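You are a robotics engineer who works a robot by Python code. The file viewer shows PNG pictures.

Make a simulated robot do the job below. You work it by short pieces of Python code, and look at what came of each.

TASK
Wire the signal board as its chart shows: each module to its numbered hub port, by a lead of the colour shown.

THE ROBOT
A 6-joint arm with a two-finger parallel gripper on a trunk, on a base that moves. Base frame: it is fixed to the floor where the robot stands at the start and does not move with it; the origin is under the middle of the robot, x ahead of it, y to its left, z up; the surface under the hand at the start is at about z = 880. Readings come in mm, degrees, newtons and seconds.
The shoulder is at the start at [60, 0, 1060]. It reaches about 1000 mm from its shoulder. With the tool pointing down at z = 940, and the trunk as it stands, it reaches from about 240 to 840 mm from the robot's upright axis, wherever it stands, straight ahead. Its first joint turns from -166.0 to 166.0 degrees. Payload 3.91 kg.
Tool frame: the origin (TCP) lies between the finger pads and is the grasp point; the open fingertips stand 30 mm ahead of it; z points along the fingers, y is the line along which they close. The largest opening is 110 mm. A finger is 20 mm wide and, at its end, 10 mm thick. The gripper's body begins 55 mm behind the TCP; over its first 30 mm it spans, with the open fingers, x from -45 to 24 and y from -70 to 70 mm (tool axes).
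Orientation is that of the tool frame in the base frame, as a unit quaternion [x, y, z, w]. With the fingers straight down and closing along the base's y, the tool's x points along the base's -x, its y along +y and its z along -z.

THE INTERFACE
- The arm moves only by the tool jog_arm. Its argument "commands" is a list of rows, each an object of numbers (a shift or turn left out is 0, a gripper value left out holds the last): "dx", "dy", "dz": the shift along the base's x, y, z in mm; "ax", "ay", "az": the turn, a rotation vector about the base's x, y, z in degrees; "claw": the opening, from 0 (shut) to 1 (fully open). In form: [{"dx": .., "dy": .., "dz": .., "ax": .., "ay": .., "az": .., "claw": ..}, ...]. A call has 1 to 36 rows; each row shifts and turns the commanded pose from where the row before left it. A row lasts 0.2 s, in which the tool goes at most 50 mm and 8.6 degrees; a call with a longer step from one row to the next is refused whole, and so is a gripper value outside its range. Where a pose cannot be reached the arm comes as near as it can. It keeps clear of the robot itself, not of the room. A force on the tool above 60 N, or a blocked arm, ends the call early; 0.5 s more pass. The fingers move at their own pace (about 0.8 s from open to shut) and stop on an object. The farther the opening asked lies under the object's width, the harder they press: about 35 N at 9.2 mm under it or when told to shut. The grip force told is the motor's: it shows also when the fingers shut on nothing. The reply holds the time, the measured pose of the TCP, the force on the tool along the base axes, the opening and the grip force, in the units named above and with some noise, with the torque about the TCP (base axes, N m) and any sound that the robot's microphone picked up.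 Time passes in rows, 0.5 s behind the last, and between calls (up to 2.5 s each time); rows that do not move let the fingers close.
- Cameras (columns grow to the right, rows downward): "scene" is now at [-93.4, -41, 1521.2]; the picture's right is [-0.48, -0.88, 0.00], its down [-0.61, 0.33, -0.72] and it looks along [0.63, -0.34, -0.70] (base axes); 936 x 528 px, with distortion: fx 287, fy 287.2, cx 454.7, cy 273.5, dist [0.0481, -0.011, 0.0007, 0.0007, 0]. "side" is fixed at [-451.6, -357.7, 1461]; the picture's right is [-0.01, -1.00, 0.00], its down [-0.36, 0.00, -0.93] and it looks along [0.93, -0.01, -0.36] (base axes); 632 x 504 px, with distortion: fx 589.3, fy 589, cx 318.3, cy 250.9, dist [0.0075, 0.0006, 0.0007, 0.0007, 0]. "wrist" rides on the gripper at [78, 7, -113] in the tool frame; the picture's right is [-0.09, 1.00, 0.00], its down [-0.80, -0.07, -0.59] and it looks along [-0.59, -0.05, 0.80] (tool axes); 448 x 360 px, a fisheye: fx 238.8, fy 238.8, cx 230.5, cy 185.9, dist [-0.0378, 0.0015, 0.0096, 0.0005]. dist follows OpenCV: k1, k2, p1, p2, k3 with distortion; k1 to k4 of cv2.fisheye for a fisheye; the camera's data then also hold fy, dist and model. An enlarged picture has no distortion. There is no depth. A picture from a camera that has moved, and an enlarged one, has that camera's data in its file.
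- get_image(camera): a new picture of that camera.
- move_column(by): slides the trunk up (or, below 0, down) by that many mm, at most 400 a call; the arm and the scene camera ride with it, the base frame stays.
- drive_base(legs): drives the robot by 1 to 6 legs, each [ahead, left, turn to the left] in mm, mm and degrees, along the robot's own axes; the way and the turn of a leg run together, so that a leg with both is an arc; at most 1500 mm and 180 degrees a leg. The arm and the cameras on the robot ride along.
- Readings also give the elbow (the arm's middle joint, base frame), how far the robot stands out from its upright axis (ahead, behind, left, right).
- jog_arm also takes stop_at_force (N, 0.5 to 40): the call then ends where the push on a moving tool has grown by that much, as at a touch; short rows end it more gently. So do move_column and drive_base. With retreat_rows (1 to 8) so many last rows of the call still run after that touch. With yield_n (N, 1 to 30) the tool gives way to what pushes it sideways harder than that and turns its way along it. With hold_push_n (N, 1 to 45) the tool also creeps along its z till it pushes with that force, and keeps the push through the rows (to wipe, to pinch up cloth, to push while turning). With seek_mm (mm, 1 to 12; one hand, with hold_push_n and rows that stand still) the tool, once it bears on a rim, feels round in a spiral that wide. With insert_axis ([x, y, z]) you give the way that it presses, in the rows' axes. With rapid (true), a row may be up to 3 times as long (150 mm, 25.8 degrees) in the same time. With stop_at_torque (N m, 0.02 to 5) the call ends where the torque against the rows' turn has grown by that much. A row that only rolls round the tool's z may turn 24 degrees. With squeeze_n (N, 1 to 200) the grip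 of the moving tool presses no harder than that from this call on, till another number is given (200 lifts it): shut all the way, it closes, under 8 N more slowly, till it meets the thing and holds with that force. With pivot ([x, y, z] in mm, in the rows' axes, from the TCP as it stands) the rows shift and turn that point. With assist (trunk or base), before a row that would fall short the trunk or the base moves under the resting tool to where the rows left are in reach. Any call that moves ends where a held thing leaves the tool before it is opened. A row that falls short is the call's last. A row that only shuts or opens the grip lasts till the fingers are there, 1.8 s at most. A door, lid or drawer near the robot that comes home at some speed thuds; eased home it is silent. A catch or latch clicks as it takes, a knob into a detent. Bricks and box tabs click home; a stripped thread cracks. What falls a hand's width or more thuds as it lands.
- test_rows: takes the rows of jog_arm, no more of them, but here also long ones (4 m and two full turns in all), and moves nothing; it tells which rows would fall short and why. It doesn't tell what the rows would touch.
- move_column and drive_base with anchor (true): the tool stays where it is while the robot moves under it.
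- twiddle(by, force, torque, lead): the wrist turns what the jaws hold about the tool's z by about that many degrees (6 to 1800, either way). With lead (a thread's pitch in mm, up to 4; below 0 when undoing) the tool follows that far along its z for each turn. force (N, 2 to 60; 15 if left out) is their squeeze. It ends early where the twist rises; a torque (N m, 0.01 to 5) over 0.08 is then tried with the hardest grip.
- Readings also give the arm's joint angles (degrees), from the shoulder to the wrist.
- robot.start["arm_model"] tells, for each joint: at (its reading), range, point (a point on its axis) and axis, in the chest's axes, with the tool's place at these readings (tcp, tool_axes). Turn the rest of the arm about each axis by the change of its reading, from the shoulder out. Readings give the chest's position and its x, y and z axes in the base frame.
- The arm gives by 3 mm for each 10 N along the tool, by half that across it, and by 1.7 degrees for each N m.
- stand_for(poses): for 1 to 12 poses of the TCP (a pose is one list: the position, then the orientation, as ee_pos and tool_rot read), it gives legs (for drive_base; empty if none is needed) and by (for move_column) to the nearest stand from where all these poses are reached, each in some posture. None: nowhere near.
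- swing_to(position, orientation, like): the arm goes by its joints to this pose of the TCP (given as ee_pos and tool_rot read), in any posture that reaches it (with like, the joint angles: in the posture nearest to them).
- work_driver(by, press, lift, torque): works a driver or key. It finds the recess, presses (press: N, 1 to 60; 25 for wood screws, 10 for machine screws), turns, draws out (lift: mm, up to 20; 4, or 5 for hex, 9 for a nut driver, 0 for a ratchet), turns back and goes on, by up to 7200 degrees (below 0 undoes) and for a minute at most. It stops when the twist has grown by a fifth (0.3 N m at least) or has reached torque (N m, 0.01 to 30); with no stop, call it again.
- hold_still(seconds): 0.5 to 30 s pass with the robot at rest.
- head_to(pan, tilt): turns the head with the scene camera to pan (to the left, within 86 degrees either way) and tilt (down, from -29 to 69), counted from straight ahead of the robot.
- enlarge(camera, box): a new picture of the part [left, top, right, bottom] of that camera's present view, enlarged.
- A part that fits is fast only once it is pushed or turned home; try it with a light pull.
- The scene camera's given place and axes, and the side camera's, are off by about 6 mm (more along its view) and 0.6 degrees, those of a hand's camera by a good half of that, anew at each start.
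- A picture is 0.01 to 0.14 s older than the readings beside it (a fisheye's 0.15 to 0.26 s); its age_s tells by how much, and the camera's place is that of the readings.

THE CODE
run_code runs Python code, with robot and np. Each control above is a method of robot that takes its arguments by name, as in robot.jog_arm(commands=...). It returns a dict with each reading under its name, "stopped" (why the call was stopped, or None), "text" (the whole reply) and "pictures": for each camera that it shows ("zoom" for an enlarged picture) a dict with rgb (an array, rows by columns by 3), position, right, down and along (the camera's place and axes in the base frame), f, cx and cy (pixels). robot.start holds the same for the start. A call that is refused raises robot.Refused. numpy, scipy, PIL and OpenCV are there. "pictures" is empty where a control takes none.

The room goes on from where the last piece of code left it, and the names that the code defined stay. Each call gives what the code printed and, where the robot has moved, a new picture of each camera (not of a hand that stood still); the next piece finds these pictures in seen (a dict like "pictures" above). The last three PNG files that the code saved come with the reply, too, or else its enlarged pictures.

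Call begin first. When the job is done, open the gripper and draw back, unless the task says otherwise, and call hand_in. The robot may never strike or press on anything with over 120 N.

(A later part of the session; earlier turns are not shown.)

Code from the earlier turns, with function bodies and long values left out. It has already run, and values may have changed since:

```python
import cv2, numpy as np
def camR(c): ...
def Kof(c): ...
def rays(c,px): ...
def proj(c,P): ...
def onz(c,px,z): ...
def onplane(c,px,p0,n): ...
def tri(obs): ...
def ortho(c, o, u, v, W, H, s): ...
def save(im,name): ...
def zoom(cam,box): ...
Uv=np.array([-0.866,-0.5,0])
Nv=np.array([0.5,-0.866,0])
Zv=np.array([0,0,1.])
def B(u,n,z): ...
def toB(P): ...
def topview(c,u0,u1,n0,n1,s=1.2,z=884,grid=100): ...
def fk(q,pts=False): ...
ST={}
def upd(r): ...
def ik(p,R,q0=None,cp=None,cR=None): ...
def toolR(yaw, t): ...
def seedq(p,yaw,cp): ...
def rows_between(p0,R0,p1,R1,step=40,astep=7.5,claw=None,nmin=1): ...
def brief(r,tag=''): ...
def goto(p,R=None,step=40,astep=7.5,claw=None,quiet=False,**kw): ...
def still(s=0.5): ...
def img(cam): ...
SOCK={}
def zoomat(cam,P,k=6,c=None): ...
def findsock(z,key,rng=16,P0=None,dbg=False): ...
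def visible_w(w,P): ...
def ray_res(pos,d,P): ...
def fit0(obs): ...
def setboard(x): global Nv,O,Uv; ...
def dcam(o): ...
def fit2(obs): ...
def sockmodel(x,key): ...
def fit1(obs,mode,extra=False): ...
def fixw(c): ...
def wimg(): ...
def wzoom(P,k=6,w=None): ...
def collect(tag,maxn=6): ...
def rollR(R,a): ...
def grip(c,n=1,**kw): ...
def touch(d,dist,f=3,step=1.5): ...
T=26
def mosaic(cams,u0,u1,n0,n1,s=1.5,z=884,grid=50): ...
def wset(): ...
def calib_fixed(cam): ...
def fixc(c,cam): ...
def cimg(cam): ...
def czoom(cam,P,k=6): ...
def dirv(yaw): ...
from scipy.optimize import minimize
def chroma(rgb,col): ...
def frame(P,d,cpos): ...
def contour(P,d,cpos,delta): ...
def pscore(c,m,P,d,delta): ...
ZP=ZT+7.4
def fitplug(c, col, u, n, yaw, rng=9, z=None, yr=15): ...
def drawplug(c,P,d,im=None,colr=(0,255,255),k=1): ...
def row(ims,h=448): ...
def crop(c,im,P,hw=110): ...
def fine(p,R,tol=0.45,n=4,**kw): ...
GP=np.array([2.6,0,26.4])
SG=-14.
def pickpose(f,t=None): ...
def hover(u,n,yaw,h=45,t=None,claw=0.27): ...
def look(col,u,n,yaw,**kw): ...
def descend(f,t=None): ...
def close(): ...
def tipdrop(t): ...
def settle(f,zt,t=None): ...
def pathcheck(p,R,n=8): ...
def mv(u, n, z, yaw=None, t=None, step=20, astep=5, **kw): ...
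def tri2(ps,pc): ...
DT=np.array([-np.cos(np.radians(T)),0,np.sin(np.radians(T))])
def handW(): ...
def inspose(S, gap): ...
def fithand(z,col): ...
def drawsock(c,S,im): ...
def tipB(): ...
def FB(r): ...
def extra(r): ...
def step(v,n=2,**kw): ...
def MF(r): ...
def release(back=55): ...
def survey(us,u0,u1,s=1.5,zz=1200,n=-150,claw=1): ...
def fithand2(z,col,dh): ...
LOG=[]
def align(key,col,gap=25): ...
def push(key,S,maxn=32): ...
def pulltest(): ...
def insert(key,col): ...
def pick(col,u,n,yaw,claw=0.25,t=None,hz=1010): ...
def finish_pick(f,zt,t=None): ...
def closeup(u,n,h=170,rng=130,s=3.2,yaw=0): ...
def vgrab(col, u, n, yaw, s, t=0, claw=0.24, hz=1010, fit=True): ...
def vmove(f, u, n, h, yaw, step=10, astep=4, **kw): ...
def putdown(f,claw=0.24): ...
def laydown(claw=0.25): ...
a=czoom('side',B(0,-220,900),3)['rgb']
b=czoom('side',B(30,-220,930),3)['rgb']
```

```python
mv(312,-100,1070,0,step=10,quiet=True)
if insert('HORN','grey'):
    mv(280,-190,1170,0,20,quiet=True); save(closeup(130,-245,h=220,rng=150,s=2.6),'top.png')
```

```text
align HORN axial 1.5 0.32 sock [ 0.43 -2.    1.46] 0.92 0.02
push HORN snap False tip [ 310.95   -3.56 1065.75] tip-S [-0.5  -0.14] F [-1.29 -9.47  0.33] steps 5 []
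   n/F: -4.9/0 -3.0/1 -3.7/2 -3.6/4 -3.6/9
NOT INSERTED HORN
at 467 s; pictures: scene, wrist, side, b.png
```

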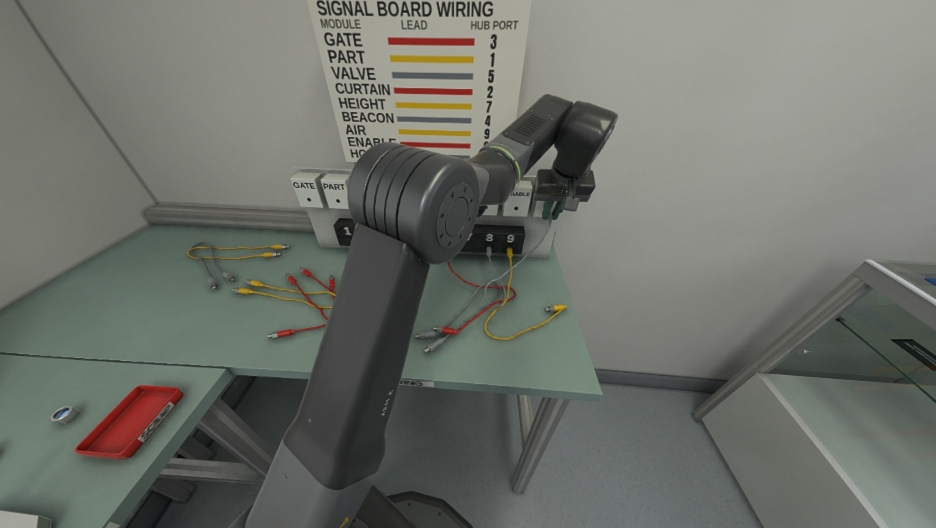

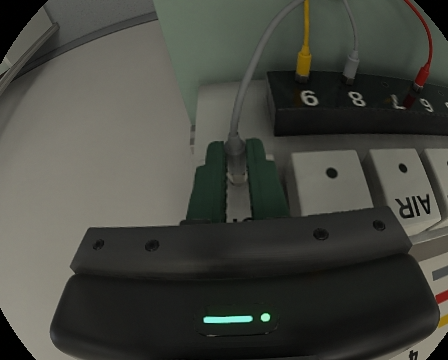

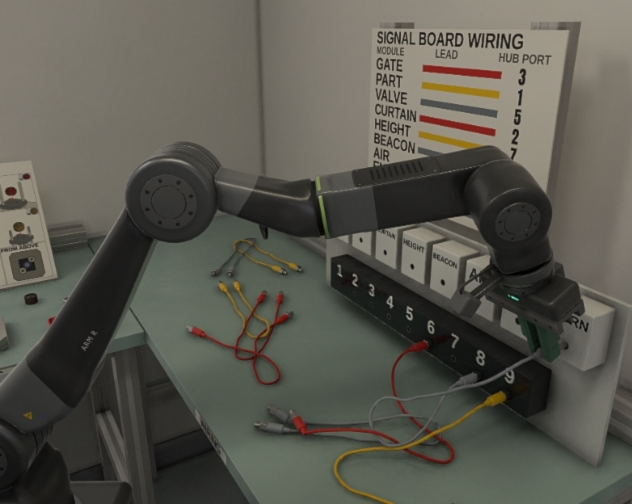

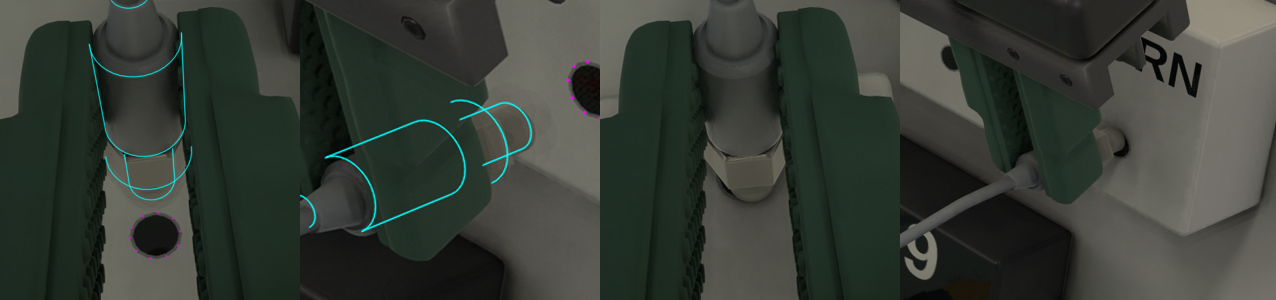

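```python
r=step(-Nv*3,2); print(tipB(),MF(r))
P,d=handW(); tp=P+d*21.5
z=wzoom(tp,6); s=czoom('side',tp,6); sc=czoom('scene',tp,6)
print([ (a.round(1).tolist(),b.round(1).tolist()) for a,b,h in ST['tr']])
save(row([crop(z,z['rgb'],tp,90),crop(s,s['rgb'],tp,60),crop(sc,sc['rgb'],tp,50)],480),'a.png')
```

```text
[ 310.82   -3.72 1065.31] [ 0.84 -3.63  0.02]
[([312.3, -4.9, 1066.3], [-0.3, -0.3, -0.3]), ([309.6, -3.0, 1066.5], [-0.5, -0.5, -0.2]), ([311.1, -3.7, 1065.8], [-0.6, -2.1, -0.3]), ([311.0, -3.6, 1066.0], [0.5, -4.2, -0.9]), ([311.0, -3.6, 1065.8], [-1.3, -9.5, 0.3])]
at 468 s; pictures: scene, wrist, side, a.png
```

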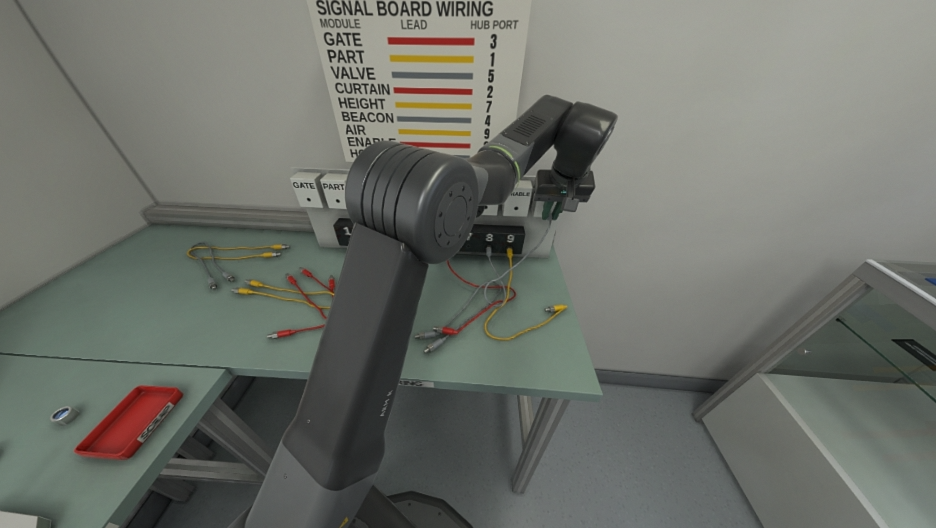

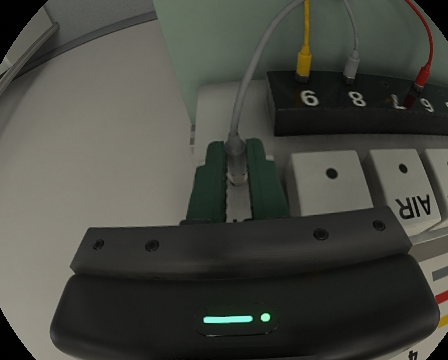

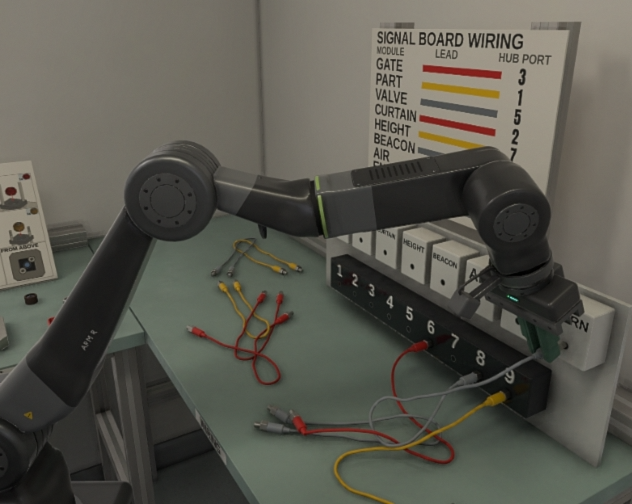

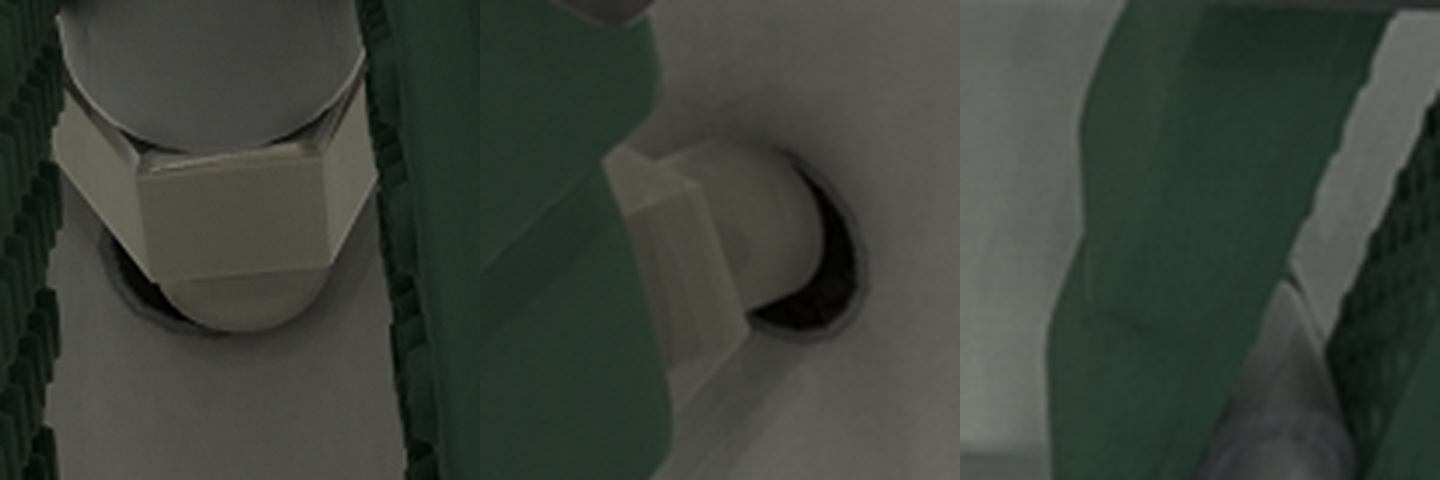

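```python
def push(key,S,maxn=34,start=7.5):
    p,R=inspose(S,start); goto(p,R,step=6,quiet=True); fine(p,R,0.5,2)
    F=np.zeros(3); snap=False; tr=[]; SB=toB(S); jam=False
    for i in range(maxn):
        t=tipB()
        if np.linalg.norm(F)<2.0 and t[1]<-1:
            e=(SB-t)[[0,2]]; lat=np.clip(e*0.6,-.8,.8); adv=1.2 if (np.abs(e).max()<0.7 or t[1]<-6 or i>9) else 0.3
        else: lat=np.clip(F[[0,2]]*0.1,-.4,.4); adv=1.3
        r=step(Nv*adv+lat[0]*Uv+lat[1]*Zv,2); F=(MF(r)+FB(r))/2; t=tipB()
        heard=[l for l in extra(r) if not l.startswith('mean')]
        tr.append((t.copy(),F.copy(),heard))
        if any('snap' in h or 'click' in h for h in heard): snap=True
        jam=F[1]<-6.5 and t[1]<-1.5
        if (snap and F[1]<-13.5) or F[1]<-21 or jam: break
    ST['tr']=tr; ST['jam']=jam
    print('push',key,'snap',snap,'tip',t,'tip-S',(t-SB)[[0,2]],'F',F,'steps',i+1,[(j,h) for j,(a,b,h) in enumerate(tr) if h])
    print('   n/F:',' '.join(f'{a[1]:.1f}/{-b[1]:.0f}' for a,b,h in tr))
    LOG.append((key,snap,t,SB)); return snap
def finish(key,S):
    if push(key,S) and pulltest():
        release(); s=czoom('side',SOCK[key]-22*Nv,6); ST['ims'].append(s['rgb']); ok=True
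    else:
        if ST['jam']: step(-2*Nv)
        P,d=handW(); tp=P+21.5*d; z=wzoom(tp,6); s=czoom('side',tp,6)
        ST['ims']+=[crop(z,z['rgb'],tp,90),crop(s,s['rgb'],tp,60)]; ok=False
    save(row(ST['ims'],300),'b.png'); print('INSERTED' if ok else 'NOT INSERTED',key); return ok
def insert(key,col): return finish(key,align(key,col))
OFF=np.array([-0.1,-0.4])
ST['ims']=[]; step(-4*Nv)
if finish('HORN',B(312.4,0,1064.6)):
    mv(280,-190,1170,0,20,quiet=True); save(closeup(130,-245,h=220,rng=150,s=2.6),'top.png')
```

```text
push HORN snap True tip [ 311.58    7.7  1064.59] tip-S [-0.82 -0.01] F [  0.36 -15.12   0.28] steps 21 [(17, ['heard: snap'])]
   n/F: -7.8/0 -6.8/0 -5.0/-0 -5.0/1 -4.1/-0 -2.2/-0 -4.5/0 -3.0/-0 -2.9/0 -0.3/2 0.1/3 0.2/5 0.7/4 1.3/6 2.5/8 2.6/9 4.7/12 7.9/10 7.7/9 7.6/12 7.7/15
pull [2.71 3.58 0.18] moved 0.1 ok True []
released 29.2 []
INSERTED HORN
at 498 s; pictures: scene, wrist, side, b.png, top.png
```

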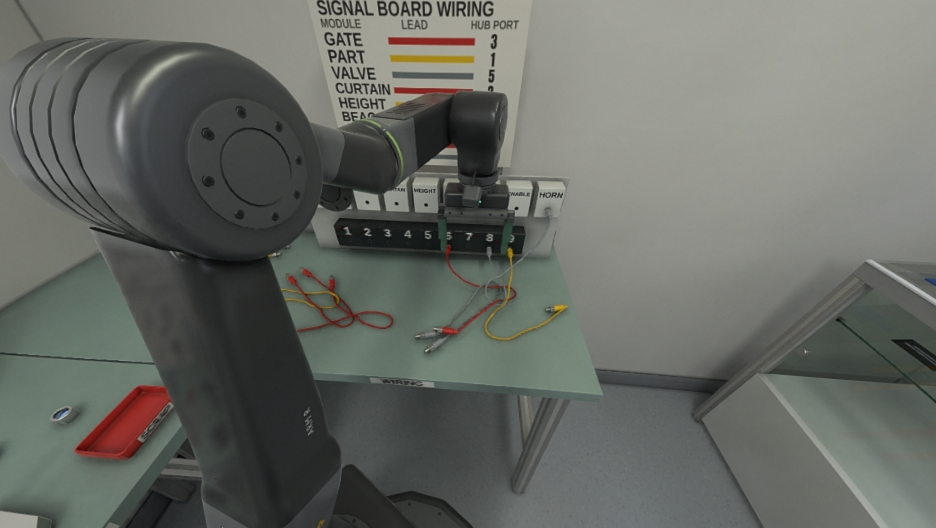

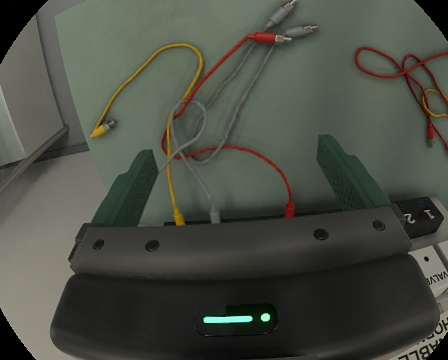

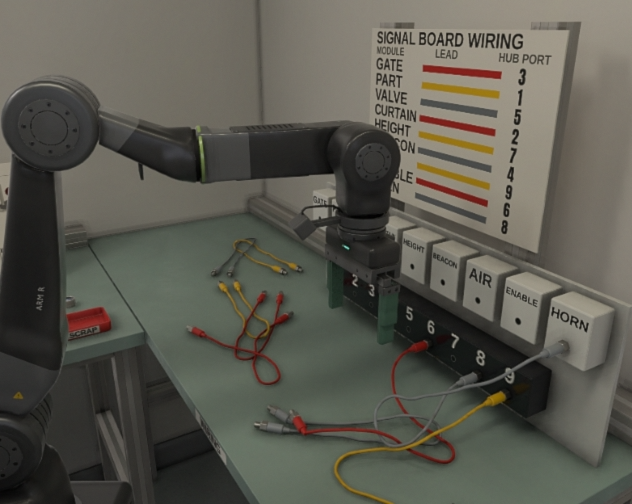

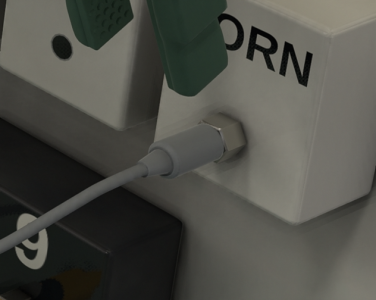

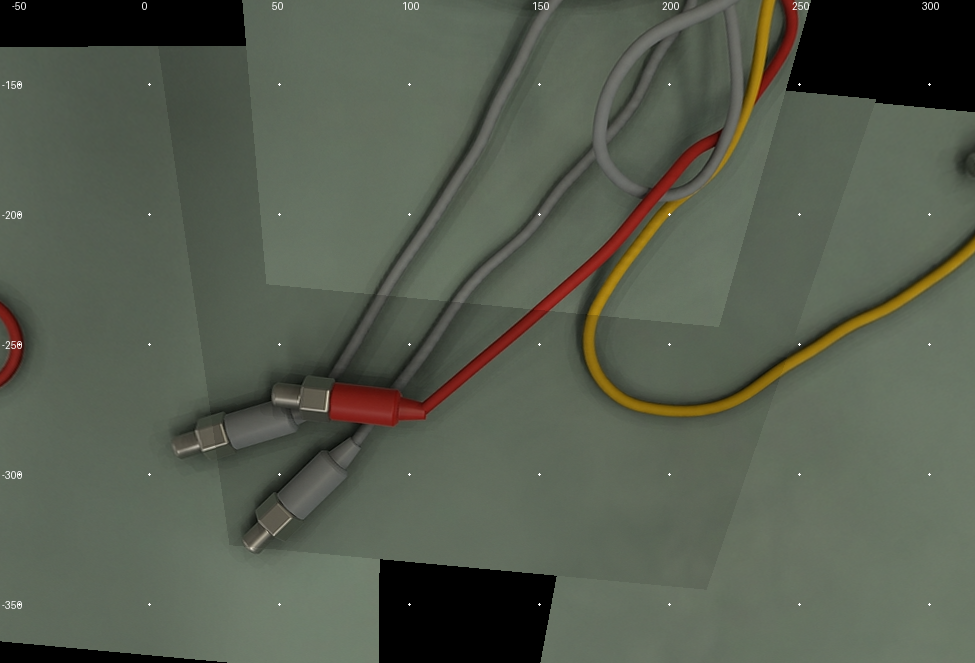

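```python
goto(B(-100,-220,1200),toolR(0,10),quiet=True)
xy=ST['r']['robot x, y, heading']; print(toB([xy[0],xy[1],0]), toB(ST['cp']))
dv=-65*Uv+40*Nv
for nm,u,n,z,yaw,t in [('Y3',-485,-18,888,-80,26),('Y3h',-485,-18,1000,-80,26),('Y1',335,-175,888,110,26),('G3',-540,-125,888,-128,26),('G3r',-540,-125,888,52,10),('ENABLE',234,-22,1064,0,26),('G1',60,-305,888,138,26)]:
    R=toolR(yaw,t); p=B(u,n,z)-R@GP; cp=ST['cp']+dv
    print(nm,*[np.round(v,1) for v in ik(p,R,seedq(p,yaw,cp),cp)])
r=upd(robot.drive_base(legs=[[float(dv[0]),float(dv[1]),0]])); print(r['stopped'],r['robot x, y, heading'],toB(ST['cp']),extra(r))
save(closeup(-570,-70,h=230,rng=150,s=2.4,yaw=0),'top.png')
```

```text
[ -20.1  -690.68    0.  ] [ -14.48 -686.44  940.4 ]
Y3 [ 17.2  67.2  27.6 -22.   99.2 121.7] 0.0
Y3h [ 17.3  67.1  10.5 -24.2 115.  114.6] 0.6
Y1 [ 104.4   65.7   24.6   11.8  113.  -152.3] 0.0
G3 [ 13.5  67.   24.7  -3.1 114.2 172. ] 9.3
G3r [14.6 45.7 62.3  1.3 62.1 -7.3] 0.0
ENABLE [ 90.2  41.4  41.9  13.3  74.3 -31.5] 0.0
G1 [  85.5   31.3   89.9    7.1   83.8 -166. ] 0.0
None [231.5, 74.4, 0.1] [ -79.5  -646.09  940.3 ] []
at 506 s; pictures: scene, wrist, side, top.png
```

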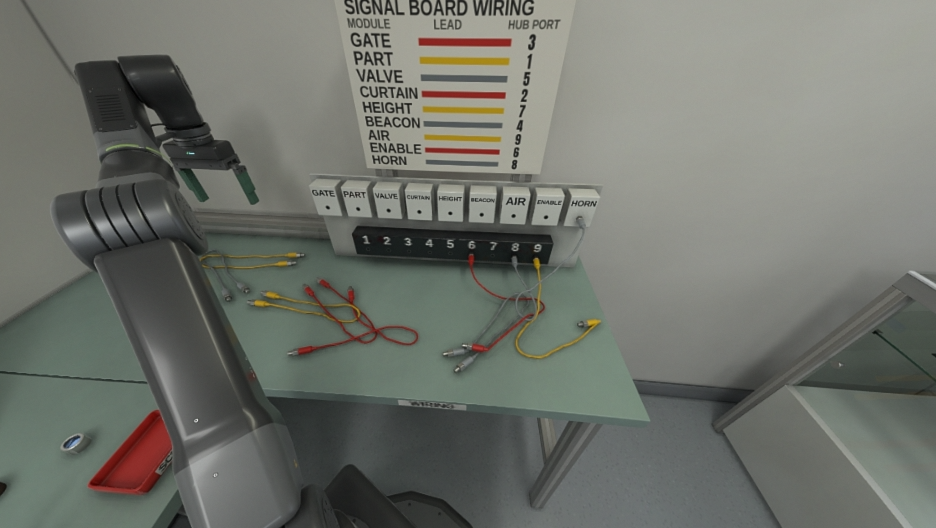

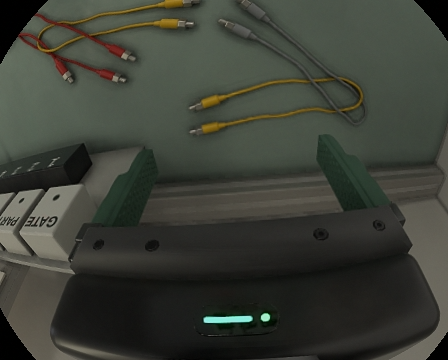

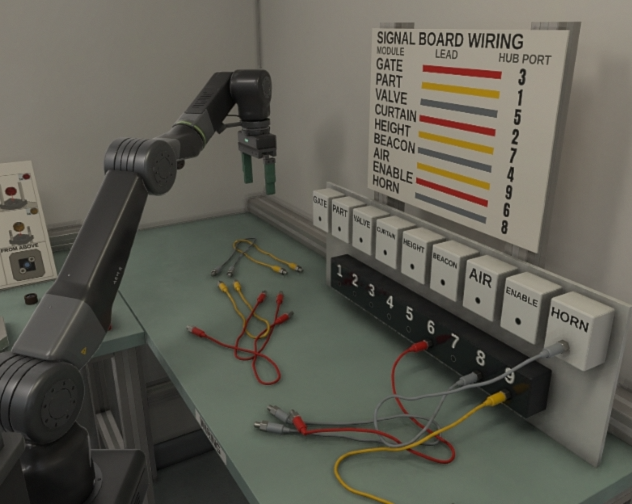

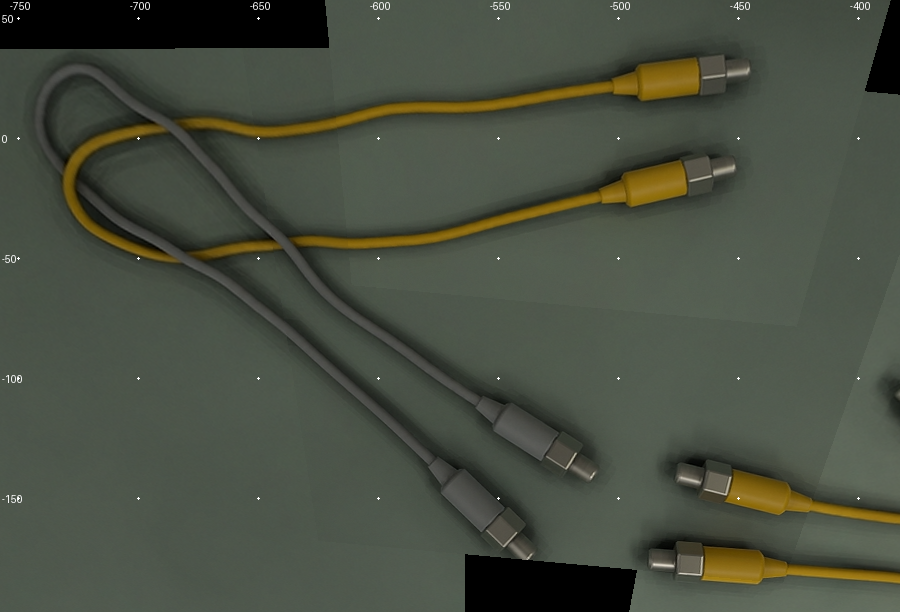

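```python
goto(B(-470,-100,1080),toolR(-40,15),quiet=True,claw=0.25)
g=pick('yellow',-485,-18,-79,hz=975)
mv(-490,-50,1000,-50,step=10,quiet=True)
mv(-540,-90,1120,0,35,step=10,quiet=True); a=czoom('side',B(-560,-80,980),3)['rgb']
mv(-530,-120,1250,25,50,step=8,quiet=True); still(1); b=czoom('side',B(-560,-80,1020),2.5)['rgb']
save(row([a,b],450),'b.png')
```

```text
plug yellow [-485.14  -18.36  -77.45    0.89]
touch z 911.2 True want 912.2679278039495 err [-1.99 -0.34]
settle [-484.5   -19.25  -77.14    0.72] shift [ 2.3  -1.34 -1.18]
closed B [-494.48  -22.67  912.6 ] F(u,n,z) [0.  0.  0.3] gap 12.5 grip 34.9 q [ 16.9  65.4  31.3 -22.5  96.4 119.9] stop None
in hand dh 0.4 [-1.4   0.73] gap 12.5
at 534 s; pictures: scene, wrist, side, a.png, b.png
```

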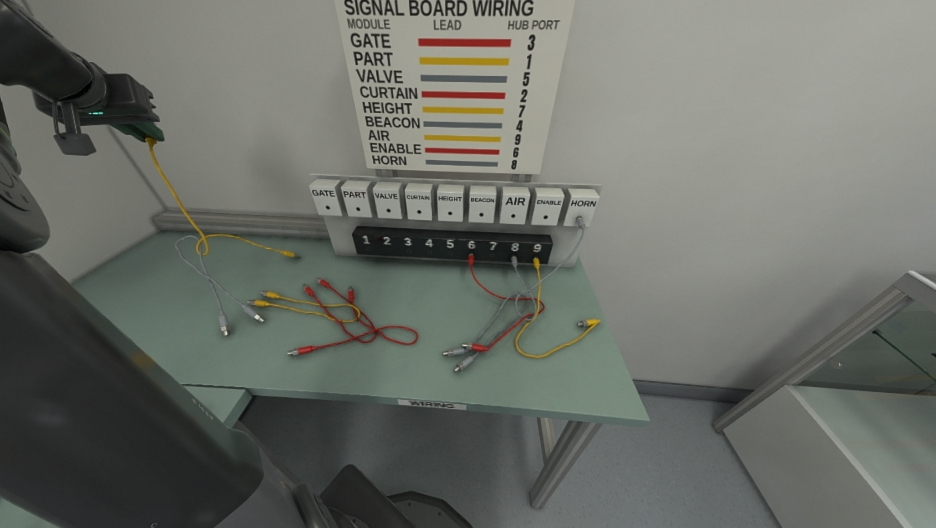

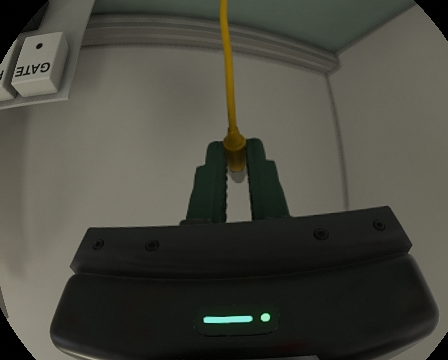

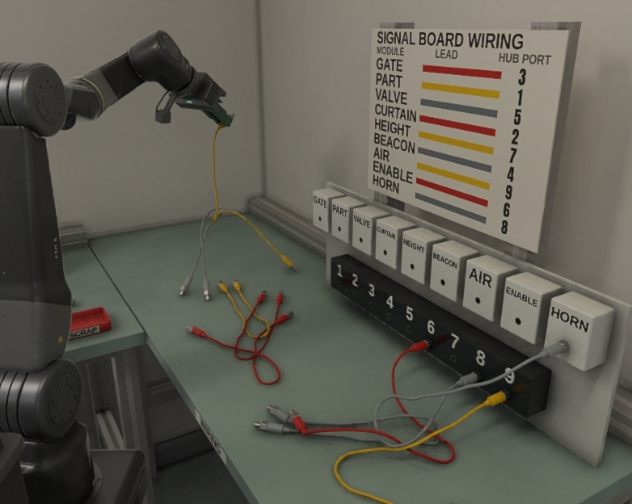

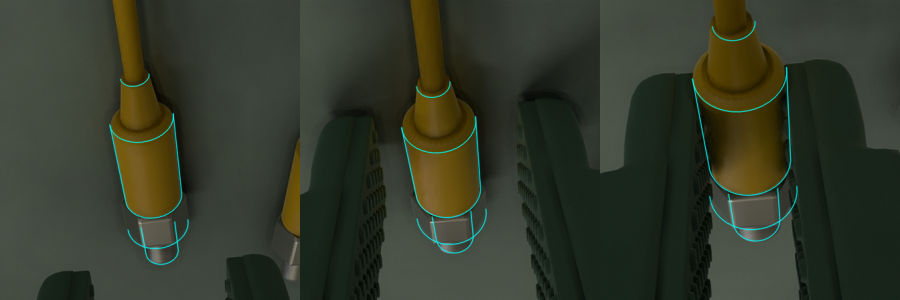

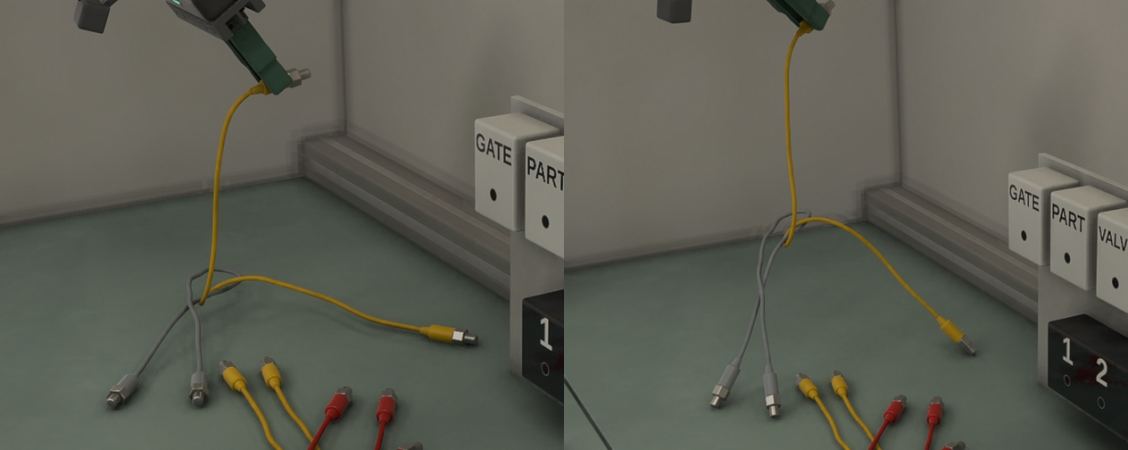

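```python
pk,e=tri2((218,215),(203,243)); print(pk,e)
K=B(*pk)
s=czoom('side',K,6); sc=czoom('scene',K,6)
save(row([crop(s,s['rgb'],K,150),crop(sc,sc['rgb'],K,150)],600),'a.png')
print(tri2((183,291),(225,329)),tri2((207,295),(259,318)),tri2((289,263),(290,254)))
```

```text
[-538.19 -144.47 1036.65] [2.04 2.04]
(array([-482.63, -261.65,  888.46]), array([1.72, 1.72])) (array([-426.6 , -225.82,  891.19]), array([0.34, 0.34])) (array([-474.04,    7.85,  902.23]), array([0.53, 0.53]))
at 534 s; pictures: a.png
```

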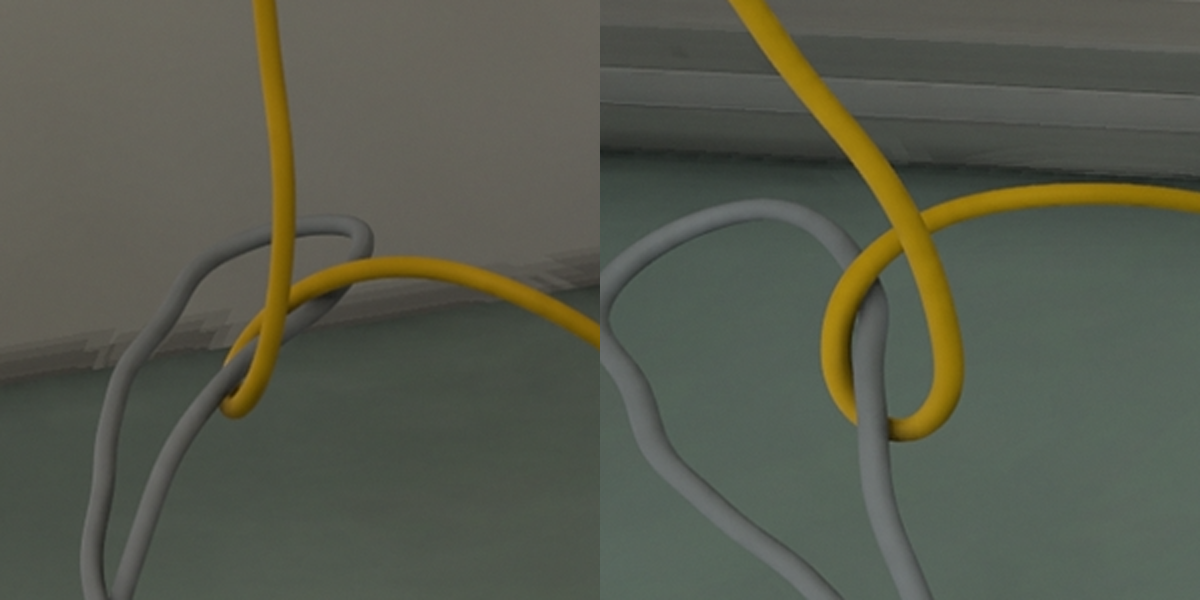

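```python
mv(-520,-100,1120,0,35,step=8,quiet=True)
mv(-470,-70,1000,-45,T,step=8,quiet=True)
mv(-430,-55,915,-70,T,step=8,quiet=True); still()
save(czoom('side',B(-520,-110,900),4)['rgb'],'a.png')
save(czoom('scene',B(-520,-110,900),4)['rgb'],'b.png')
```

```text
at 545 s; pictures: scene, wrist, side, a.png, b.png
```

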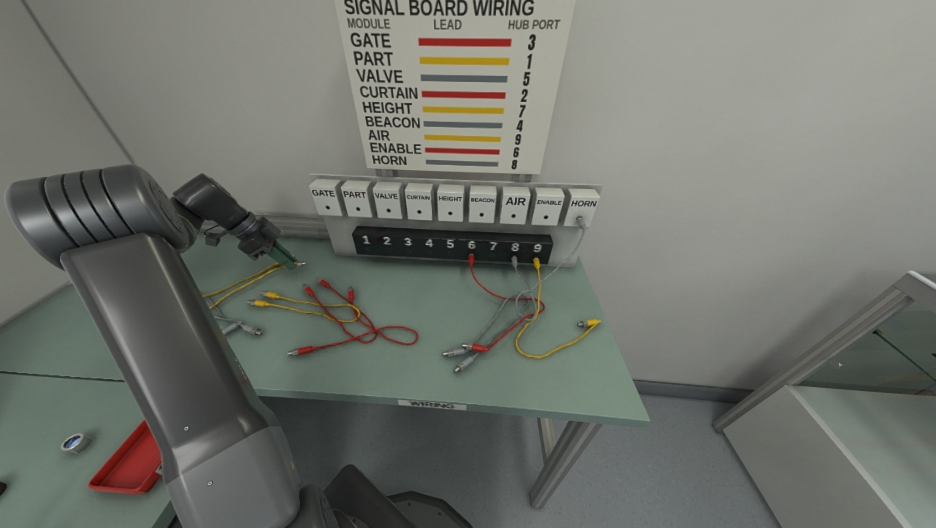

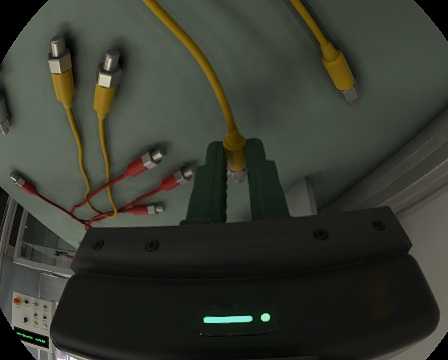

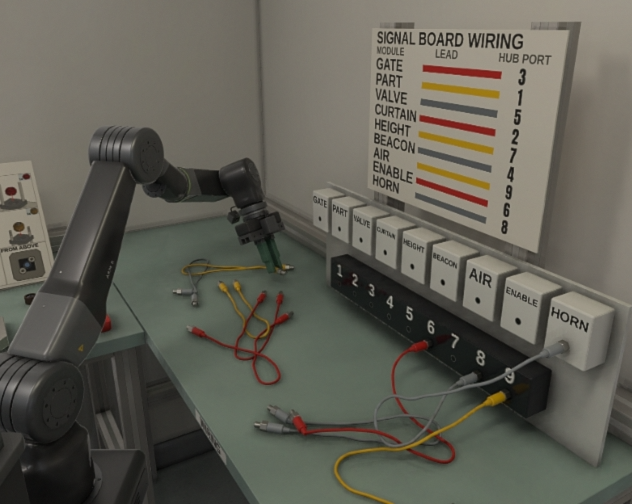

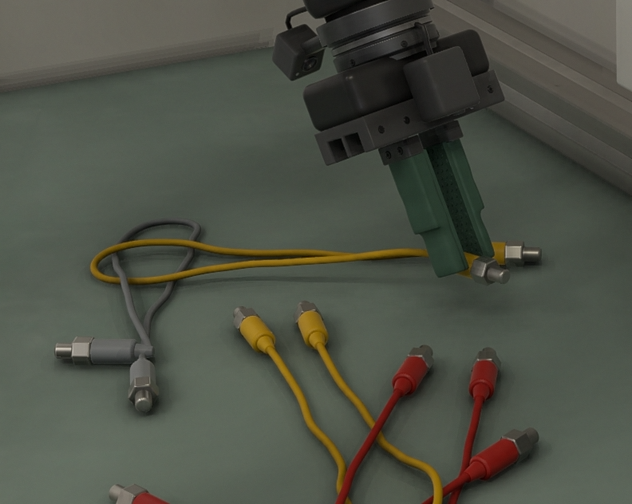

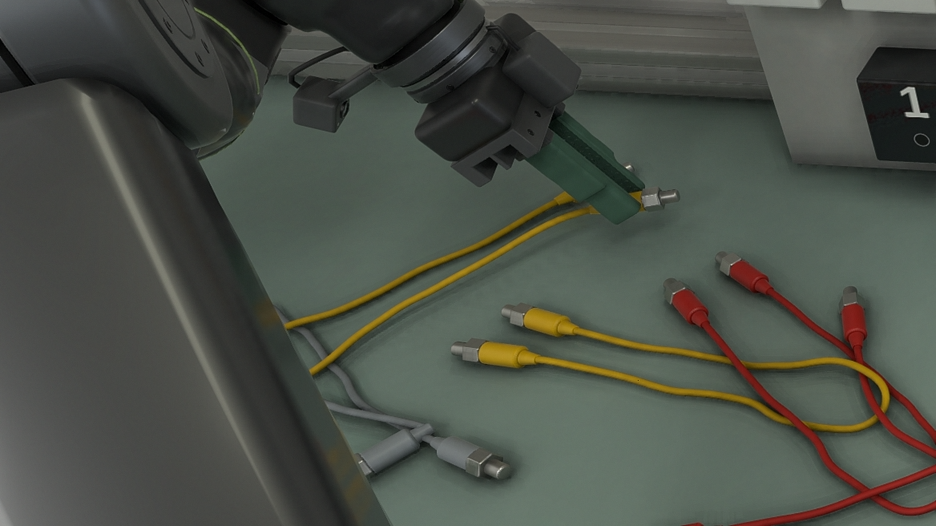

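```python
mv(-440,-50,903,-55,T,step=6,quiet=True); laydown()
goto(ST['p']+60*Zv-30*Nv,quiet=True)
save(closeup(-540,-140,h=215,rng=150,s=2.8,yaw=0),'top.png')
```

```text
down at 910.3 True
at 556 s; pictures: scene, wrist, side, top.png
```

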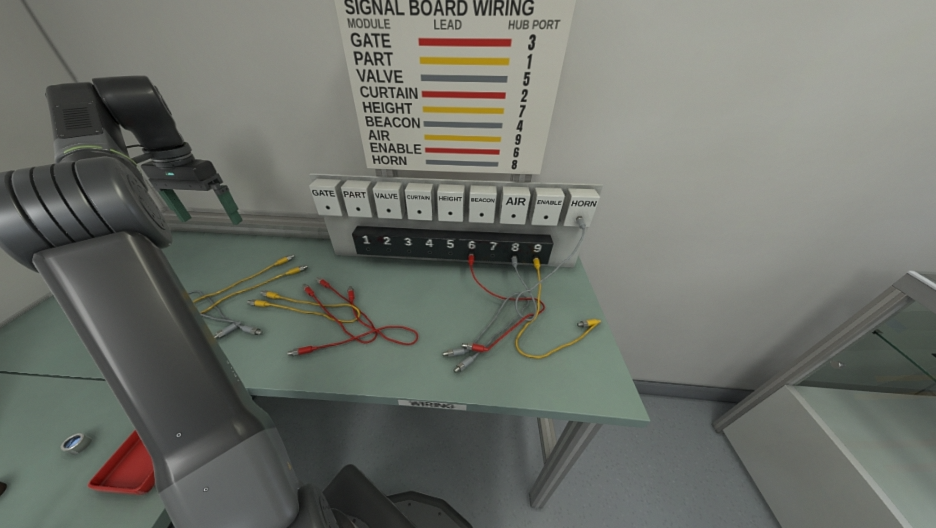

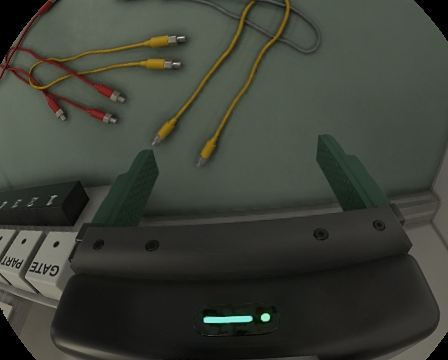

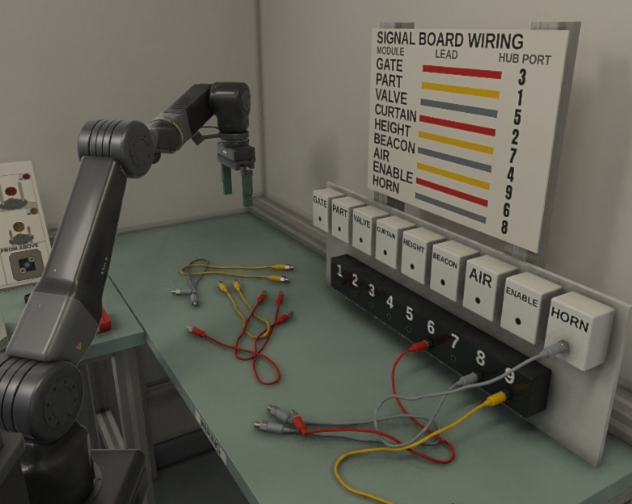

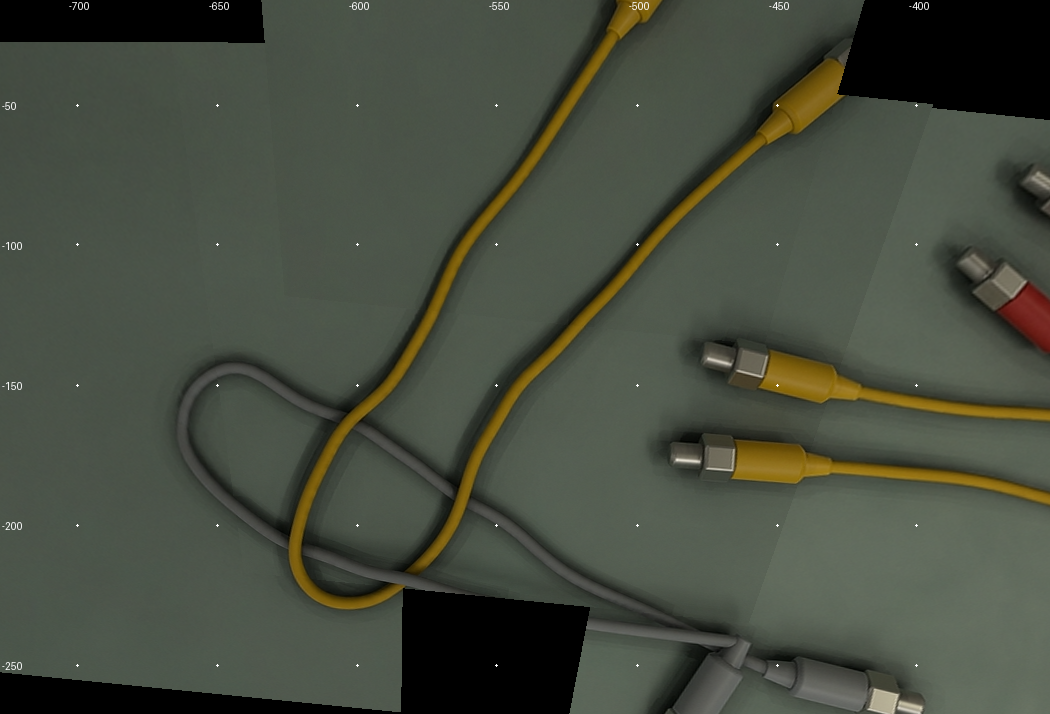

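```python
goto(B(-200,-220,1130),toolR(0,5),quiet=True)
goto(B(60,-260,1080),toolR(45,15),quiet=True,claw=0.25)
u,n,yaw=83,-273,87
R=toolR(yaw,T); goto(B(u,n,980)-R@GP,R,quiet=True); hover(u,n,yaw,45,None,0.24)
zA=wzoom(B(u,n,ZP+4),5); sA=czoom('side',B(u,n,ZP+4),6); cA=czoom('scene',B(u,n,ZP+4),6)
def fit3d(cams,col,u,n,yaw,z,pitch=0):
    ms=[chroma(c['rgb'],col) for c in cams]; mb=[cv2.GaussianBlur(m,(0,0),3) for m in ms]
    def pose(x):
        d=dirv(x[2])*np.cos(np.radians(x[4]))+Zv*np.sin(np.radians(x[4])); return B(x[0],x[1],x[3])+12*d,d
    x=np.array([u,n,yaw,z,pitch],float)
    for M,dl in((mb,2.0),(mb,1.2),(ms,0.6),(ms,0.4)):
        x=minimize(lambda x:-sum(pscore(c,m,*pose(x),dl) for c,m in zip(cams,M)),x,method='Nelder-Mead',options=dict(initial_simplex=x+np.r_[np.zeros((1,5)),np.diag([dl,dl,3*dl,dl,3*dl])],xatol=0.03,fatol=1e-4)).x
    P,d=pose(x); print('fit3d',x,[round(float(pscore(c,m,P,d,0.8)),2) for c,m in zip(cams,ms)]); return dict(P=P,d=d,u=x[0],n=x[1],yaw=x[2],z=x[3],pitch=x[4],col=col)
f3=fit3d([zA,sA],'red',u,n,yaw,ZP+4)
save(row([drawplug(zA,f3['P'],f3['d']),crop(sA,drawplug(sA,f3['P'],f3['d']),f3['P'],150),crop(cA,drawplug(cA,f3['P'],f3['d']),f3['P'],150)]),'a.png')
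```

```text
fit3d [  83.92 -272.02   84.22  895.11    2.77] [0.94, 0.89]
at 566 s; pictures: scene, wrist, side, a.png
```

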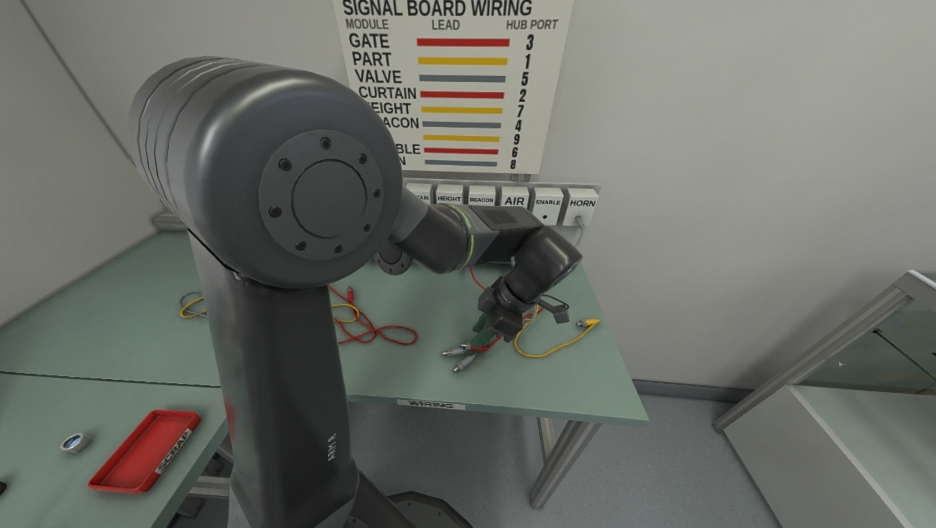

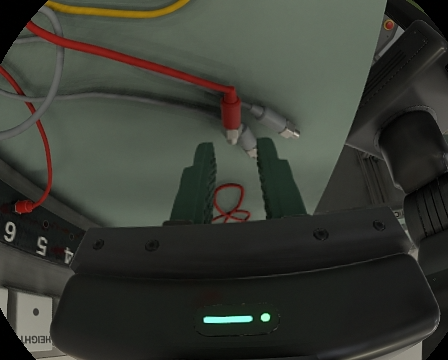

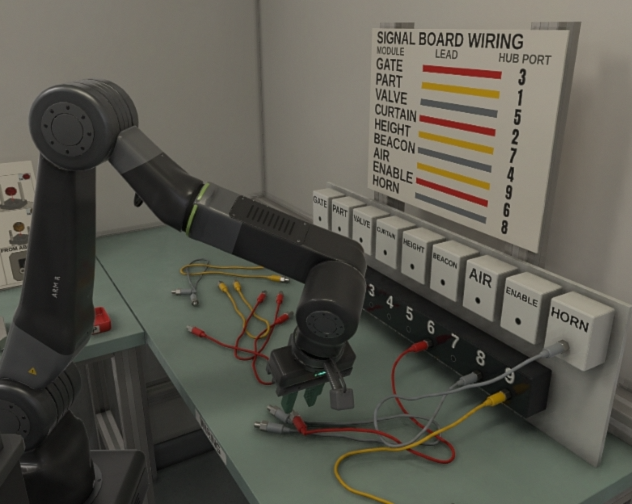

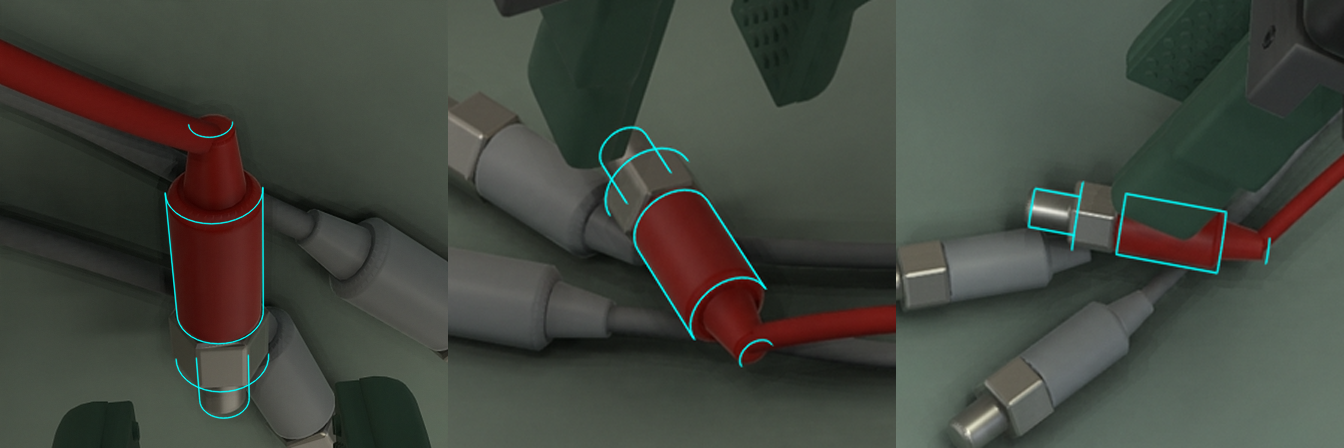

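```python
def pick3d(f3,extra_up=0.0):
    R=toolR(f3['yaw'],T+f3['pitch']); p=f3['P']+f3['d']*SG-R@GP+extra_up*Zv
    goto(p+14*Zv,R,step=8,quiet=True); fine(p+14*Zv,R,0.6,3)
    r=touch(-Zv,ST['p'][2]-p[2],3.0); print('down',r['stopped'],ST['p']-p)
    if r['stopped']: step(0.8*Zv)
    else: fine(p,R,0.7,2)
    still(); z1=wzoom(f3['P'],5); dh=ST['p'][2]-p[2]+extra_up
    close(); goto(ST['p']+25*Zv,step=6,quiet=True); still()
    z=wzoom(ST['p']+ST['R']@(GP+10*DT),6); print('in hand dh',round(dh,2),np.array(fithand2(z,f3['col'],dh)),'gap',ST['r']['finger_gap'])
    P,d=handW(); s=czoom('side',P); c=czoom('scene',P)
    save(row([z1['rgb'],drawplug(z,P,d),crop(s,drawplug(s,P,d),P,130),crop(c,drawplug(c,P,d),P,130)],300),'a.png')
pick3d(f3)
mv(20,-290,980,84,step=8,quiet=True); mv(-10,-280,1080,60,step=8,quiet=True); still()
save(czoom('side',B(130,-170,930),2.5)['rgb'],'b.png')
```

```text
down None [-0.65 -0.09  0.4 ]
closed B [  96.39 -273.58  918.2 ] F(u,n,z) [ 0.88 -0.28 -0.6 ] gap 12.6 grip 34.7 q [  97.    31.3   86.3   24.9   79.7 -129.8] stop None
in hand dh -1.1 [-0.8   0.78] gap 12.6
at 582 s; pictures: scene, wrist, side, a.png, b.png
```

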